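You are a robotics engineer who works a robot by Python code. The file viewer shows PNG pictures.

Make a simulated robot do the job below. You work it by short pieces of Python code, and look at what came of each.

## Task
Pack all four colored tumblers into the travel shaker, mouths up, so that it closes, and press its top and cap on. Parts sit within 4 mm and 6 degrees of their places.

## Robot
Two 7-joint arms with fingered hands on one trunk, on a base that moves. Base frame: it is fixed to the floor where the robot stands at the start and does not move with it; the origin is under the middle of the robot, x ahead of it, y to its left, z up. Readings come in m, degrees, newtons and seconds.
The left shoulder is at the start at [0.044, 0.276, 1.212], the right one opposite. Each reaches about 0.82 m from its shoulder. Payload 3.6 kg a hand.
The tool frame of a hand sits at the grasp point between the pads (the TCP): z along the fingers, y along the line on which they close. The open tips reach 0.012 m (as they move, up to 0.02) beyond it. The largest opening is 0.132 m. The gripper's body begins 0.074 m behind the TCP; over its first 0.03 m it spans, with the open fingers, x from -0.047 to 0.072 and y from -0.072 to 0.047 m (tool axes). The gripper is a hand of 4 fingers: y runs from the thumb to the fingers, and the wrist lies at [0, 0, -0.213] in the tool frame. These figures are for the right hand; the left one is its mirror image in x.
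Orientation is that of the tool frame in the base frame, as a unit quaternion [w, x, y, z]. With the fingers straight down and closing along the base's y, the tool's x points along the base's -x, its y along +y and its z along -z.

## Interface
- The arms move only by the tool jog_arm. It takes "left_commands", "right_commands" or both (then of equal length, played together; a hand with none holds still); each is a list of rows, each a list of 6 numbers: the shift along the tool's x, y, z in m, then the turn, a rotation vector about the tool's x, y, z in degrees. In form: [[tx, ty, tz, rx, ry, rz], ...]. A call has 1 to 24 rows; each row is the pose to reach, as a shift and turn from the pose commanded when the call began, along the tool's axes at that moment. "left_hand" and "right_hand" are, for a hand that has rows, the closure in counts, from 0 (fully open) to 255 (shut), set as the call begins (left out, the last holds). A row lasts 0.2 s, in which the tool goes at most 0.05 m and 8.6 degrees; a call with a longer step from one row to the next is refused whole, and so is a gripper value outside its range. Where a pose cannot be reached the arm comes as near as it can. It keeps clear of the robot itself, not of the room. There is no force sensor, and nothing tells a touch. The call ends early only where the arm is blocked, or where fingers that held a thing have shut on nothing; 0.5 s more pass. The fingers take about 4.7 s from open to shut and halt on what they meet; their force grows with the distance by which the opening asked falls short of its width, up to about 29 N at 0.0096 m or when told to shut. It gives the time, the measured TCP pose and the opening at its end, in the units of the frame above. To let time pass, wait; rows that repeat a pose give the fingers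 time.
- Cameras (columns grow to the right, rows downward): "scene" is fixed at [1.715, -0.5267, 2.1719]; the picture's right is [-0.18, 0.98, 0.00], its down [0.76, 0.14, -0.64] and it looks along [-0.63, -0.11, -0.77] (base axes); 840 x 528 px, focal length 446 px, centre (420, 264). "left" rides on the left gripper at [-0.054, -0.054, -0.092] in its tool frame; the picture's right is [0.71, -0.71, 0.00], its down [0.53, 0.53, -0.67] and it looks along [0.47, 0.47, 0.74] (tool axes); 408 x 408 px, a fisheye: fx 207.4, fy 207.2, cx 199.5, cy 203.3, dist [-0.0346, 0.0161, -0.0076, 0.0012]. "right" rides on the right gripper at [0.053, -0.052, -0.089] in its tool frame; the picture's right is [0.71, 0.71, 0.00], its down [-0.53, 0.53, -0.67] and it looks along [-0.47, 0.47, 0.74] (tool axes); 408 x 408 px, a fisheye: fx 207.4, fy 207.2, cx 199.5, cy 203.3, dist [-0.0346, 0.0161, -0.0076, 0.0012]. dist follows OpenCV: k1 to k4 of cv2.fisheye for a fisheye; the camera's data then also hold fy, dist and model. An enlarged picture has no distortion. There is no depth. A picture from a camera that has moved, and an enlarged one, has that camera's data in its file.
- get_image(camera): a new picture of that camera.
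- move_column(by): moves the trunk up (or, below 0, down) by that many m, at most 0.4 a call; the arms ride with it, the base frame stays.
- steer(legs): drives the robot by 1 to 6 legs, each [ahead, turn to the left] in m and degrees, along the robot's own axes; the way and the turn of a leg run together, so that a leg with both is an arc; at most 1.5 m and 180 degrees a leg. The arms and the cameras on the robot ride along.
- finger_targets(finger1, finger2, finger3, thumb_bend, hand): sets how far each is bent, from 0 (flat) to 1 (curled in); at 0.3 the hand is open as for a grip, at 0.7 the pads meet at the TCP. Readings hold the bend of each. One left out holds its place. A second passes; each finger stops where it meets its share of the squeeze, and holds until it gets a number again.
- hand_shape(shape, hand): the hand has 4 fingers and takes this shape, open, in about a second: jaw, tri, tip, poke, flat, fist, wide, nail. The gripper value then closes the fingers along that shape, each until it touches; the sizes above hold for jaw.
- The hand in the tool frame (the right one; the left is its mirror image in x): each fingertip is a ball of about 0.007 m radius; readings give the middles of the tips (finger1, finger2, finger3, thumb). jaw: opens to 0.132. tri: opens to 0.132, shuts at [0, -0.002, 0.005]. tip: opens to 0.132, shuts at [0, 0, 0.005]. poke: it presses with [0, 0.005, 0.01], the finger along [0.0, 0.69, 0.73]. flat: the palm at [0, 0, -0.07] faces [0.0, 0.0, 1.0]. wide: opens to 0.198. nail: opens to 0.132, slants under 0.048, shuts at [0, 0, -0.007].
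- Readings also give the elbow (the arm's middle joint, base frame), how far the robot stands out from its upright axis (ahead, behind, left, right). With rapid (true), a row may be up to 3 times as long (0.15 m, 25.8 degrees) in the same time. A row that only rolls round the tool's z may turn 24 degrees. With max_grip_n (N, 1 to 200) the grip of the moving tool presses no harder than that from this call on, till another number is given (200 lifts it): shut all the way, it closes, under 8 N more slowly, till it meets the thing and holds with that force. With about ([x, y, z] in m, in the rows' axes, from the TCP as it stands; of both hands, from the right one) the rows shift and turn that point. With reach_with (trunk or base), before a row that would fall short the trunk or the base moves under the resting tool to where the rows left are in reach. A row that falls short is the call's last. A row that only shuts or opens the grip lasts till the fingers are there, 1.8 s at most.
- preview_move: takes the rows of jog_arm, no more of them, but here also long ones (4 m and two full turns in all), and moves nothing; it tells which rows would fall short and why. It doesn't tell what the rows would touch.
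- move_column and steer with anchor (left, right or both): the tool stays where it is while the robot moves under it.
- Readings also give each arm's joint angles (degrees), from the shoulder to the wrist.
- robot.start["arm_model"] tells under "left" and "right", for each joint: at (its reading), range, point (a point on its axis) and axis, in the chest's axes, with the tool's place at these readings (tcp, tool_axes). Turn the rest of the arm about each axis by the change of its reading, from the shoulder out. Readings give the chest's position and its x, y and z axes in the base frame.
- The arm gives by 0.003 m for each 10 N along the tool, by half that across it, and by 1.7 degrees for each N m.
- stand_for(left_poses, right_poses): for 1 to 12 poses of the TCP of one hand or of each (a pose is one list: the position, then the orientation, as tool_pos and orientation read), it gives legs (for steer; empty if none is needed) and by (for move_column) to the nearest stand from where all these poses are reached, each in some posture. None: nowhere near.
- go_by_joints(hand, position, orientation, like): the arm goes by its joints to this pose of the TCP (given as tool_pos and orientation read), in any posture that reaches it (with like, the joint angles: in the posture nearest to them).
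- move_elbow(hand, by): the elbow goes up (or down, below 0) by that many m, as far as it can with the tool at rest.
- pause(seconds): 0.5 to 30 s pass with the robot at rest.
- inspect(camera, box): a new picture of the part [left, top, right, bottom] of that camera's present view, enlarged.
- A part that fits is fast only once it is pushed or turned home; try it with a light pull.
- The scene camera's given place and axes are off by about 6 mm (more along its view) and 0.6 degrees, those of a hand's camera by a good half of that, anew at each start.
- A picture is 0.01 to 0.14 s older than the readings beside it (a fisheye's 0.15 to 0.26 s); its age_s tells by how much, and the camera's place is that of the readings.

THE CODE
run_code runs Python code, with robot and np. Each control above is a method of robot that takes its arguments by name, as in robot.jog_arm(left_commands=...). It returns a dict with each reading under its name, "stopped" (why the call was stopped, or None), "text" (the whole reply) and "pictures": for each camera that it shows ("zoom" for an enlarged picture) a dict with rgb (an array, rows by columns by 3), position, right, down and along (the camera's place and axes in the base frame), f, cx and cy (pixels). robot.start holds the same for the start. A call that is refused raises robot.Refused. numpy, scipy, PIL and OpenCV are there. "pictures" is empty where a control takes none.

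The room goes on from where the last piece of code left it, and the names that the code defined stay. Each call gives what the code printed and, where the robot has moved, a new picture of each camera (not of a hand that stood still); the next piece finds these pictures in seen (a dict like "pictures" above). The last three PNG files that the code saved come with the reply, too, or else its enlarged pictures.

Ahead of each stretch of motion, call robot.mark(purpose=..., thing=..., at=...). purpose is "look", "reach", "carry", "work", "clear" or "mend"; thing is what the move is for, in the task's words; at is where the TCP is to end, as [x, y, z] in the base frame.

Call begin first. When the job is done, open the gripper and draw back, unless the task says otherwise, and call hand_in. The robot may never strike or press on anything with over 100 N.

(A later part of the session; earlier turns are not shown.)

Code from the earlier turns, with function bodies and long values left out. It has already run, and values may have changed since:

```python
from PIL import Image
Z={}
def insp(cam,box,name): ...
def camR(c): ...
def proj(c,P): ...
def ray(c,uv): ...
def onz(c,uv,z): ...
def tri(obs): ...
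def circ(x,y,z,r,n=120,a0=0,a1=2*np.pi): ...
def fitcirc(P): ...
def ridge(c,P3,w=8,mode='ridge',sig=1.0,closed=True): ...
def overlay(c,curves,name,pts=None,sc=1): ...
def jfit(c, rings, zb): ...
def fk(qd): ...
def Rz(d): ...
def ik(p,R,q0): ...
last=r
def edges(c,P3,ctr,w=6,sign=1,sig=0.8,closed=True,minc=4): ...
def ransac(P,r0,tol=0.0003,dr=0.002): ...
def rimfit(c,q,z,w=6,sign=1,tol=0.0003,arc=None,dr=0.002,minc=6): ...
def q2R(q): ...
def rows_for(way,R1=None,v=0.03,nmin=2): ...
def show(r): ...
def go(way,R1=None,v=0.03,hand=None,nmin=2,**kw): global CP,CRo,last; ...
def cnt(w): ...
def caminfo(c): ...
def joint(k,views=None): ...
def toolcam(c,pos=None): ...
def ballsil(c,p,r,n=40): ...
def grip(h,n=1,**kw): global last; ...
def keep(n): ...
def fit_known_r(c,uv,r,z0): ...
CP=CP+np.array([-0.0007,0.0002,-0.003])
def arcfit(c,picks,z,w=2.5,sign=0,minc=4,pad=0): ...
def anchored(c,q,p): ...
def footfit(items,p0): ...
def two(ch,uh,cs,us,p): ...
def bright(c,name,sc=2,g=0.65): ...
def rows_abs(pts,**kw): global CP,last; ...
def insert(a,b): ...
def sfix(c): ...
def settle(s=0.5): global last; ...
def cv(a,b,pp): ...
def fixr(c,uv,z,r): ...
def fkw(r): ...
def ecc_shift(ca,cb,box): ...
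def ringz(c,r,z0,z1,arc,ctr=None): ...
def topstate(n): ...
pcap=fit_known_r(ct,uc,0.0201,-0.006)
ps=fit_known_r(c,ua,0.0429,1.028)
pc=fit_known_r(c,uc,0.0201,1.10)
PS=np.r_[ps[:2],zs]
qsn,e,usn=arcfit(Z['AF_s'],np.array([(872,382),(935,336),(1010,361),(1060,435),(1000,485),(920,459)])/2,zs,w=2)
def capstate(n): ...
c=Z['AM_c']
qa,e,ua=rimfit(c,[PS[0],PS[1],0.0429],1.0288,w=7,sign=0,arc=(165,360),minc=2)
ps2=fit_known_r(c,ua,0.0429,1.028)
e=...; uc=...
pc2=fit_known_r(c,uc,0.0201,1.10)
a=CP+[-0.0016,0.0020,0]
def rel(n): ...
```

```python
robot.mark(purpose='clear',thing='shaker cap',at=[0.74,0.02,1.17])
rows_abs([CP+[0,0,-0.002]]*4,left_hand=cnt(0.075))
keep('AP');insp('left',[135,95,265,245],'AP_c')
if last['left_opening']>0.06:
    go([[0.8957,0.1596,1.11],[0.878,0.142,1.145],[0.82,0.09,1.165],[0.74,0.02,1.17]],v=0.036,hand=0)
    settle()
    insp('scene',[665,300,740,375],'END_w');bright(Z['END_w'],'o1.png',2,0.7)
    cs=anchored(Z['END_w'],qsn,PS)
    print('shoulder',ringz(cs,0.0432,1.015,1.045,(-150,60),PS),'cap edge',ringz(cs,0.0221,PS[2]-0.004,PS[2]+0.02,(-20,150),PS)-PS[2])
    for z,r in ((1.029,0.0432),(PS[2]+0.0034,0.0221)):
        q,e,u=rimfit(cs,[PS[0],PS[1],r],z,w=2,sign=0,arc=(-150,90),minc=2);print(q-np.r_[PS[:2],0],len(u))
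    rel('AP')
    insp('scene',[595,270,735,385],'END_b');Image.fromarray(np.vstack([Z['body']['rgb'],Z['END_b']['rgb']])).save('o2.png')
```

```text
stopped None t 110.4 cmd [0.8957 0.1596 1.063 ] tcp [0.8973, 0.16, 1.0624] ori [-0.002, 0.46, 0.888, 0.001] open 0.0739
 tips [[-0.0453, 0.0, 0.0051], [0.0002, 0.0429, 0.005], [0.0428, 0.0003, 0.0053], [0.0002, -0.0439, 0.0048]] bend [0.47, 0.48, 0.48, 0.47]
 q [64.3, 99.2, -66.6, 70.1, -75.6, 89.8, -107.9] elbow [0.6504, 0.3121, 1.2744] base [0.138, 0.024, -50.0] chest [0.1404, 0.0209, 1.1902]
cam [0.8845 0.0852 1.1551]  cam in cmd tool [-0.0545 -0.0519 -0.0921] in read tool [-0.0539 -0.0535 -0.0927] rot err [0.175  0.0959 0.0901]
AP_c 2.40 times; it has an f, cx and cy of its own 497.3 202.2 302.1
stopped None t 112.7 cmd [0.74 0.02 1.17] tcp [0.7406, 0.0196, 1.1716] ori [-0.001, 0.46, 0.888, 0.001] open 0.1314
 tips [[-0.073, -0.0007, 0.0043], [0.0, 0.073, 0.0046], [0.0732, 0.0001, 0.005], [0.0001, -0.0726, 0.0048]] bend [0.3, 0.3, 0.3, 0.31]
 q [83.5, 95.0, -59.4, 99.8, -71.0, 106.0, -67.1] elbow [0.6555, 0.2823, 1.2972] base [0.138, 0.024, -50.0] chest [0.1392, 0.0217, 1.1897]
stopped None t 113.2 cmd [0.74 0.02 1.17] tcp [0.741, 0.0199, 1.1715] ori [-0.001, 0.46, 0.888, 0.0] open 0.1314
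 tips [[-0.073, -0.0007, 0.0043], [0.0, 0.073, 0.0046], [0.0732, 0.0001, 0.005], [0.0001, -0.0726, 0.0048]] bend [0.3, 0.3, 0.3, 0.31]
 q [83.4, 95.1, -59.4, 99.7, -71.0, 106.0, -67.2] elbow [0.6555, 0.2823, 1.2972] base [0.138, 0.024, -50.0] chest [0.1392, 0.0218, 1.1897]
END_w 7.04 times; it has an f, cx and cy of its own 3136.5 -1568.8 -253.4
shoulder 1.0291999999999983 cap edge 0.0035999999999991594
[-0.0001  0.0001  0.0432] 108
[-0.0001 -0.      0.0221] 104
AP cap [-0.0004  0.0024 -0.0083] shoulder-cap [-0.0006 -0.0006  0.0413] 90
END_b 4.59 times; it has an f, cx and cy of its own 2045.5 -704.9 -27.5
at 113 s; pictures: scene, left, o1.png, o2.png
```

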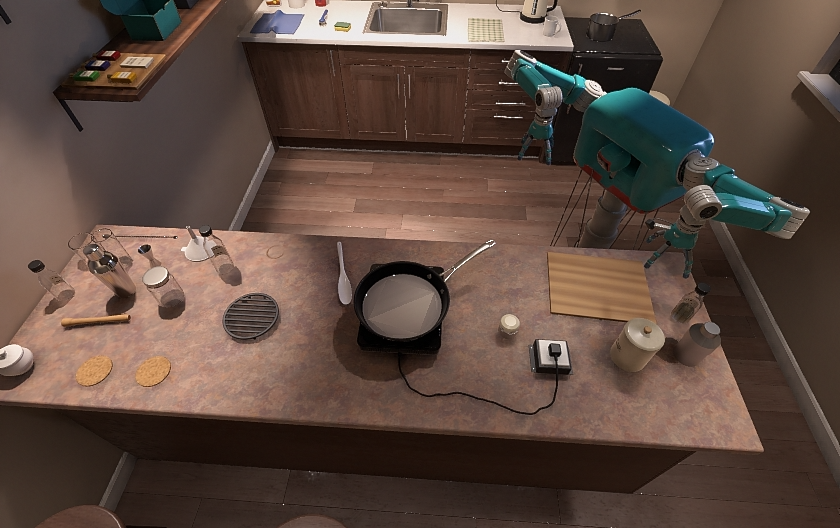

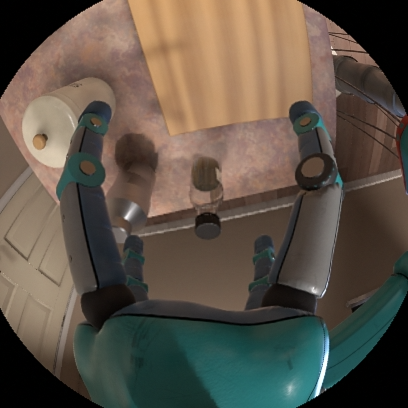

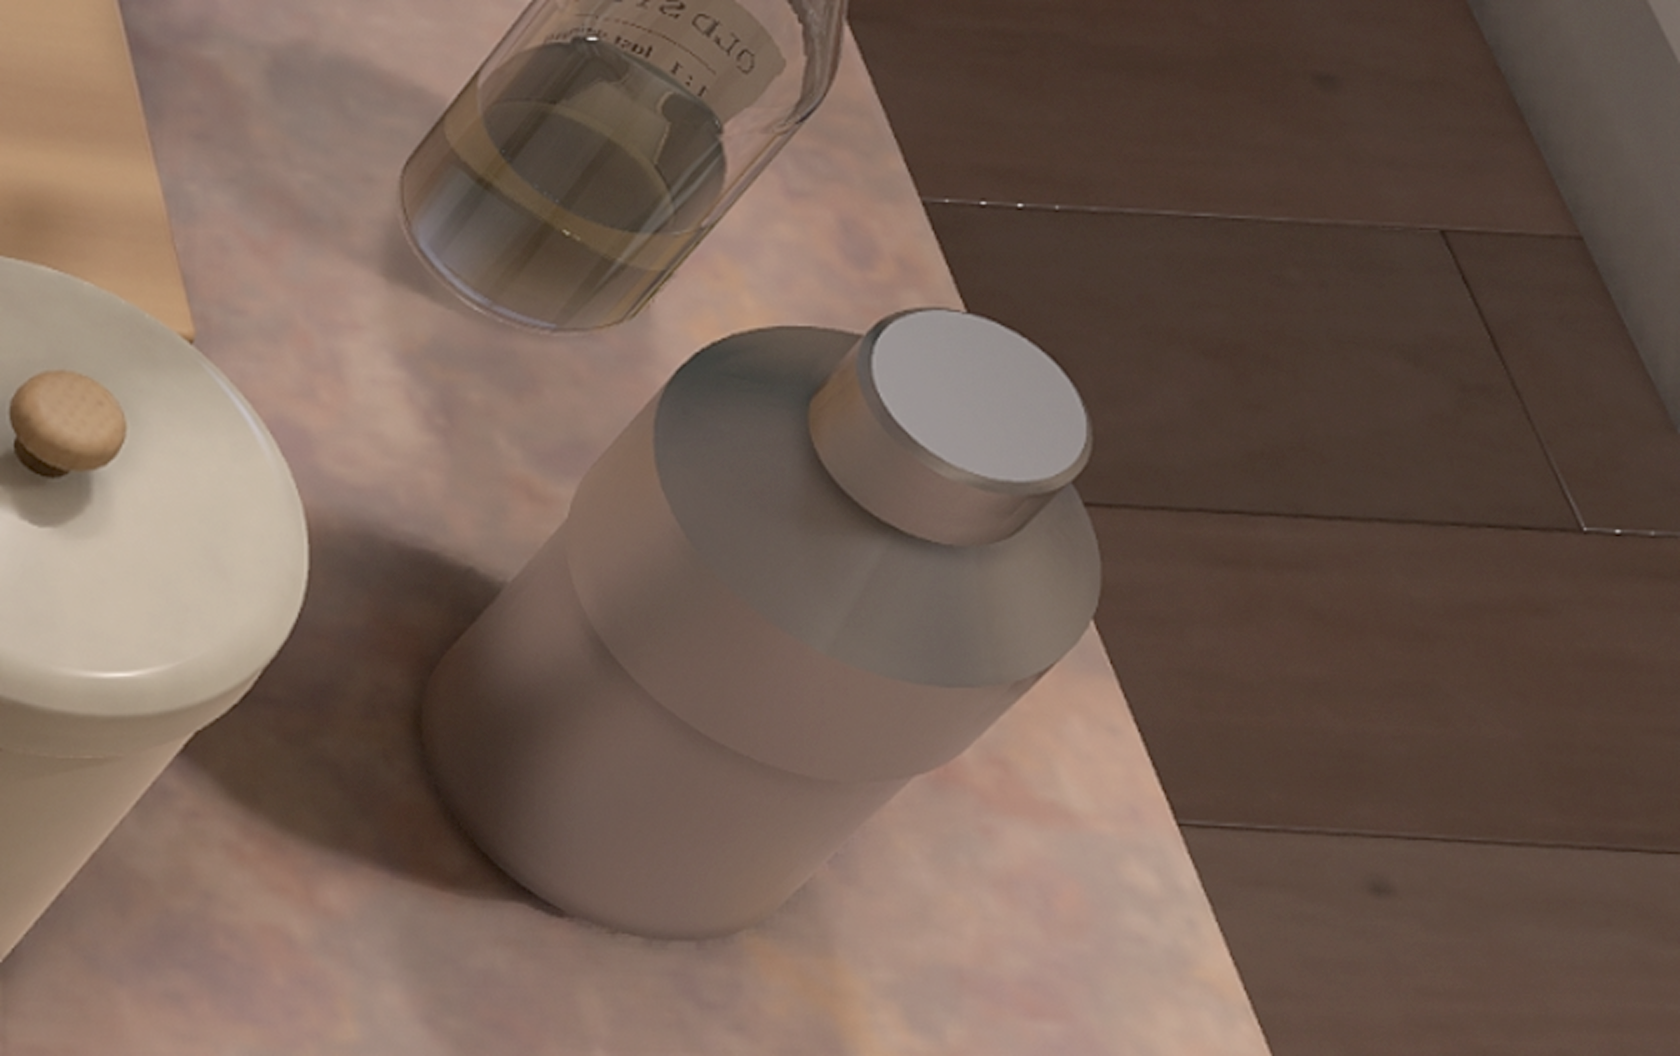

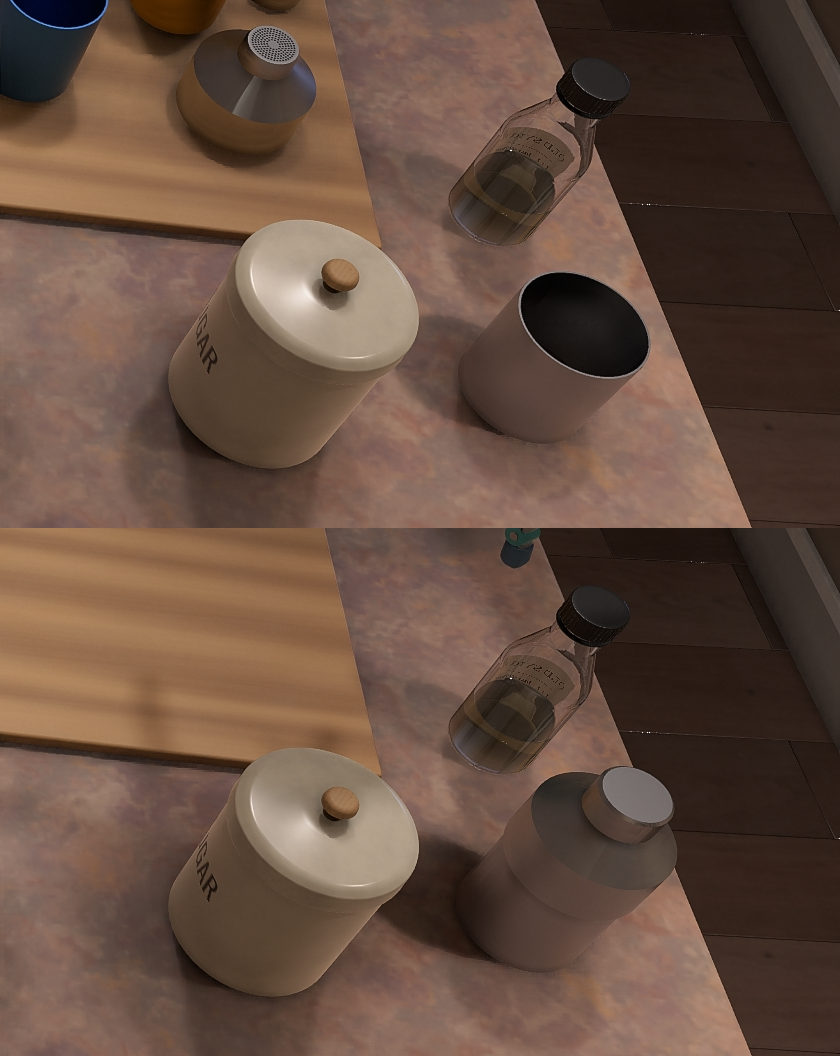

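Request:
hand_in()

```text
Handed in.
```

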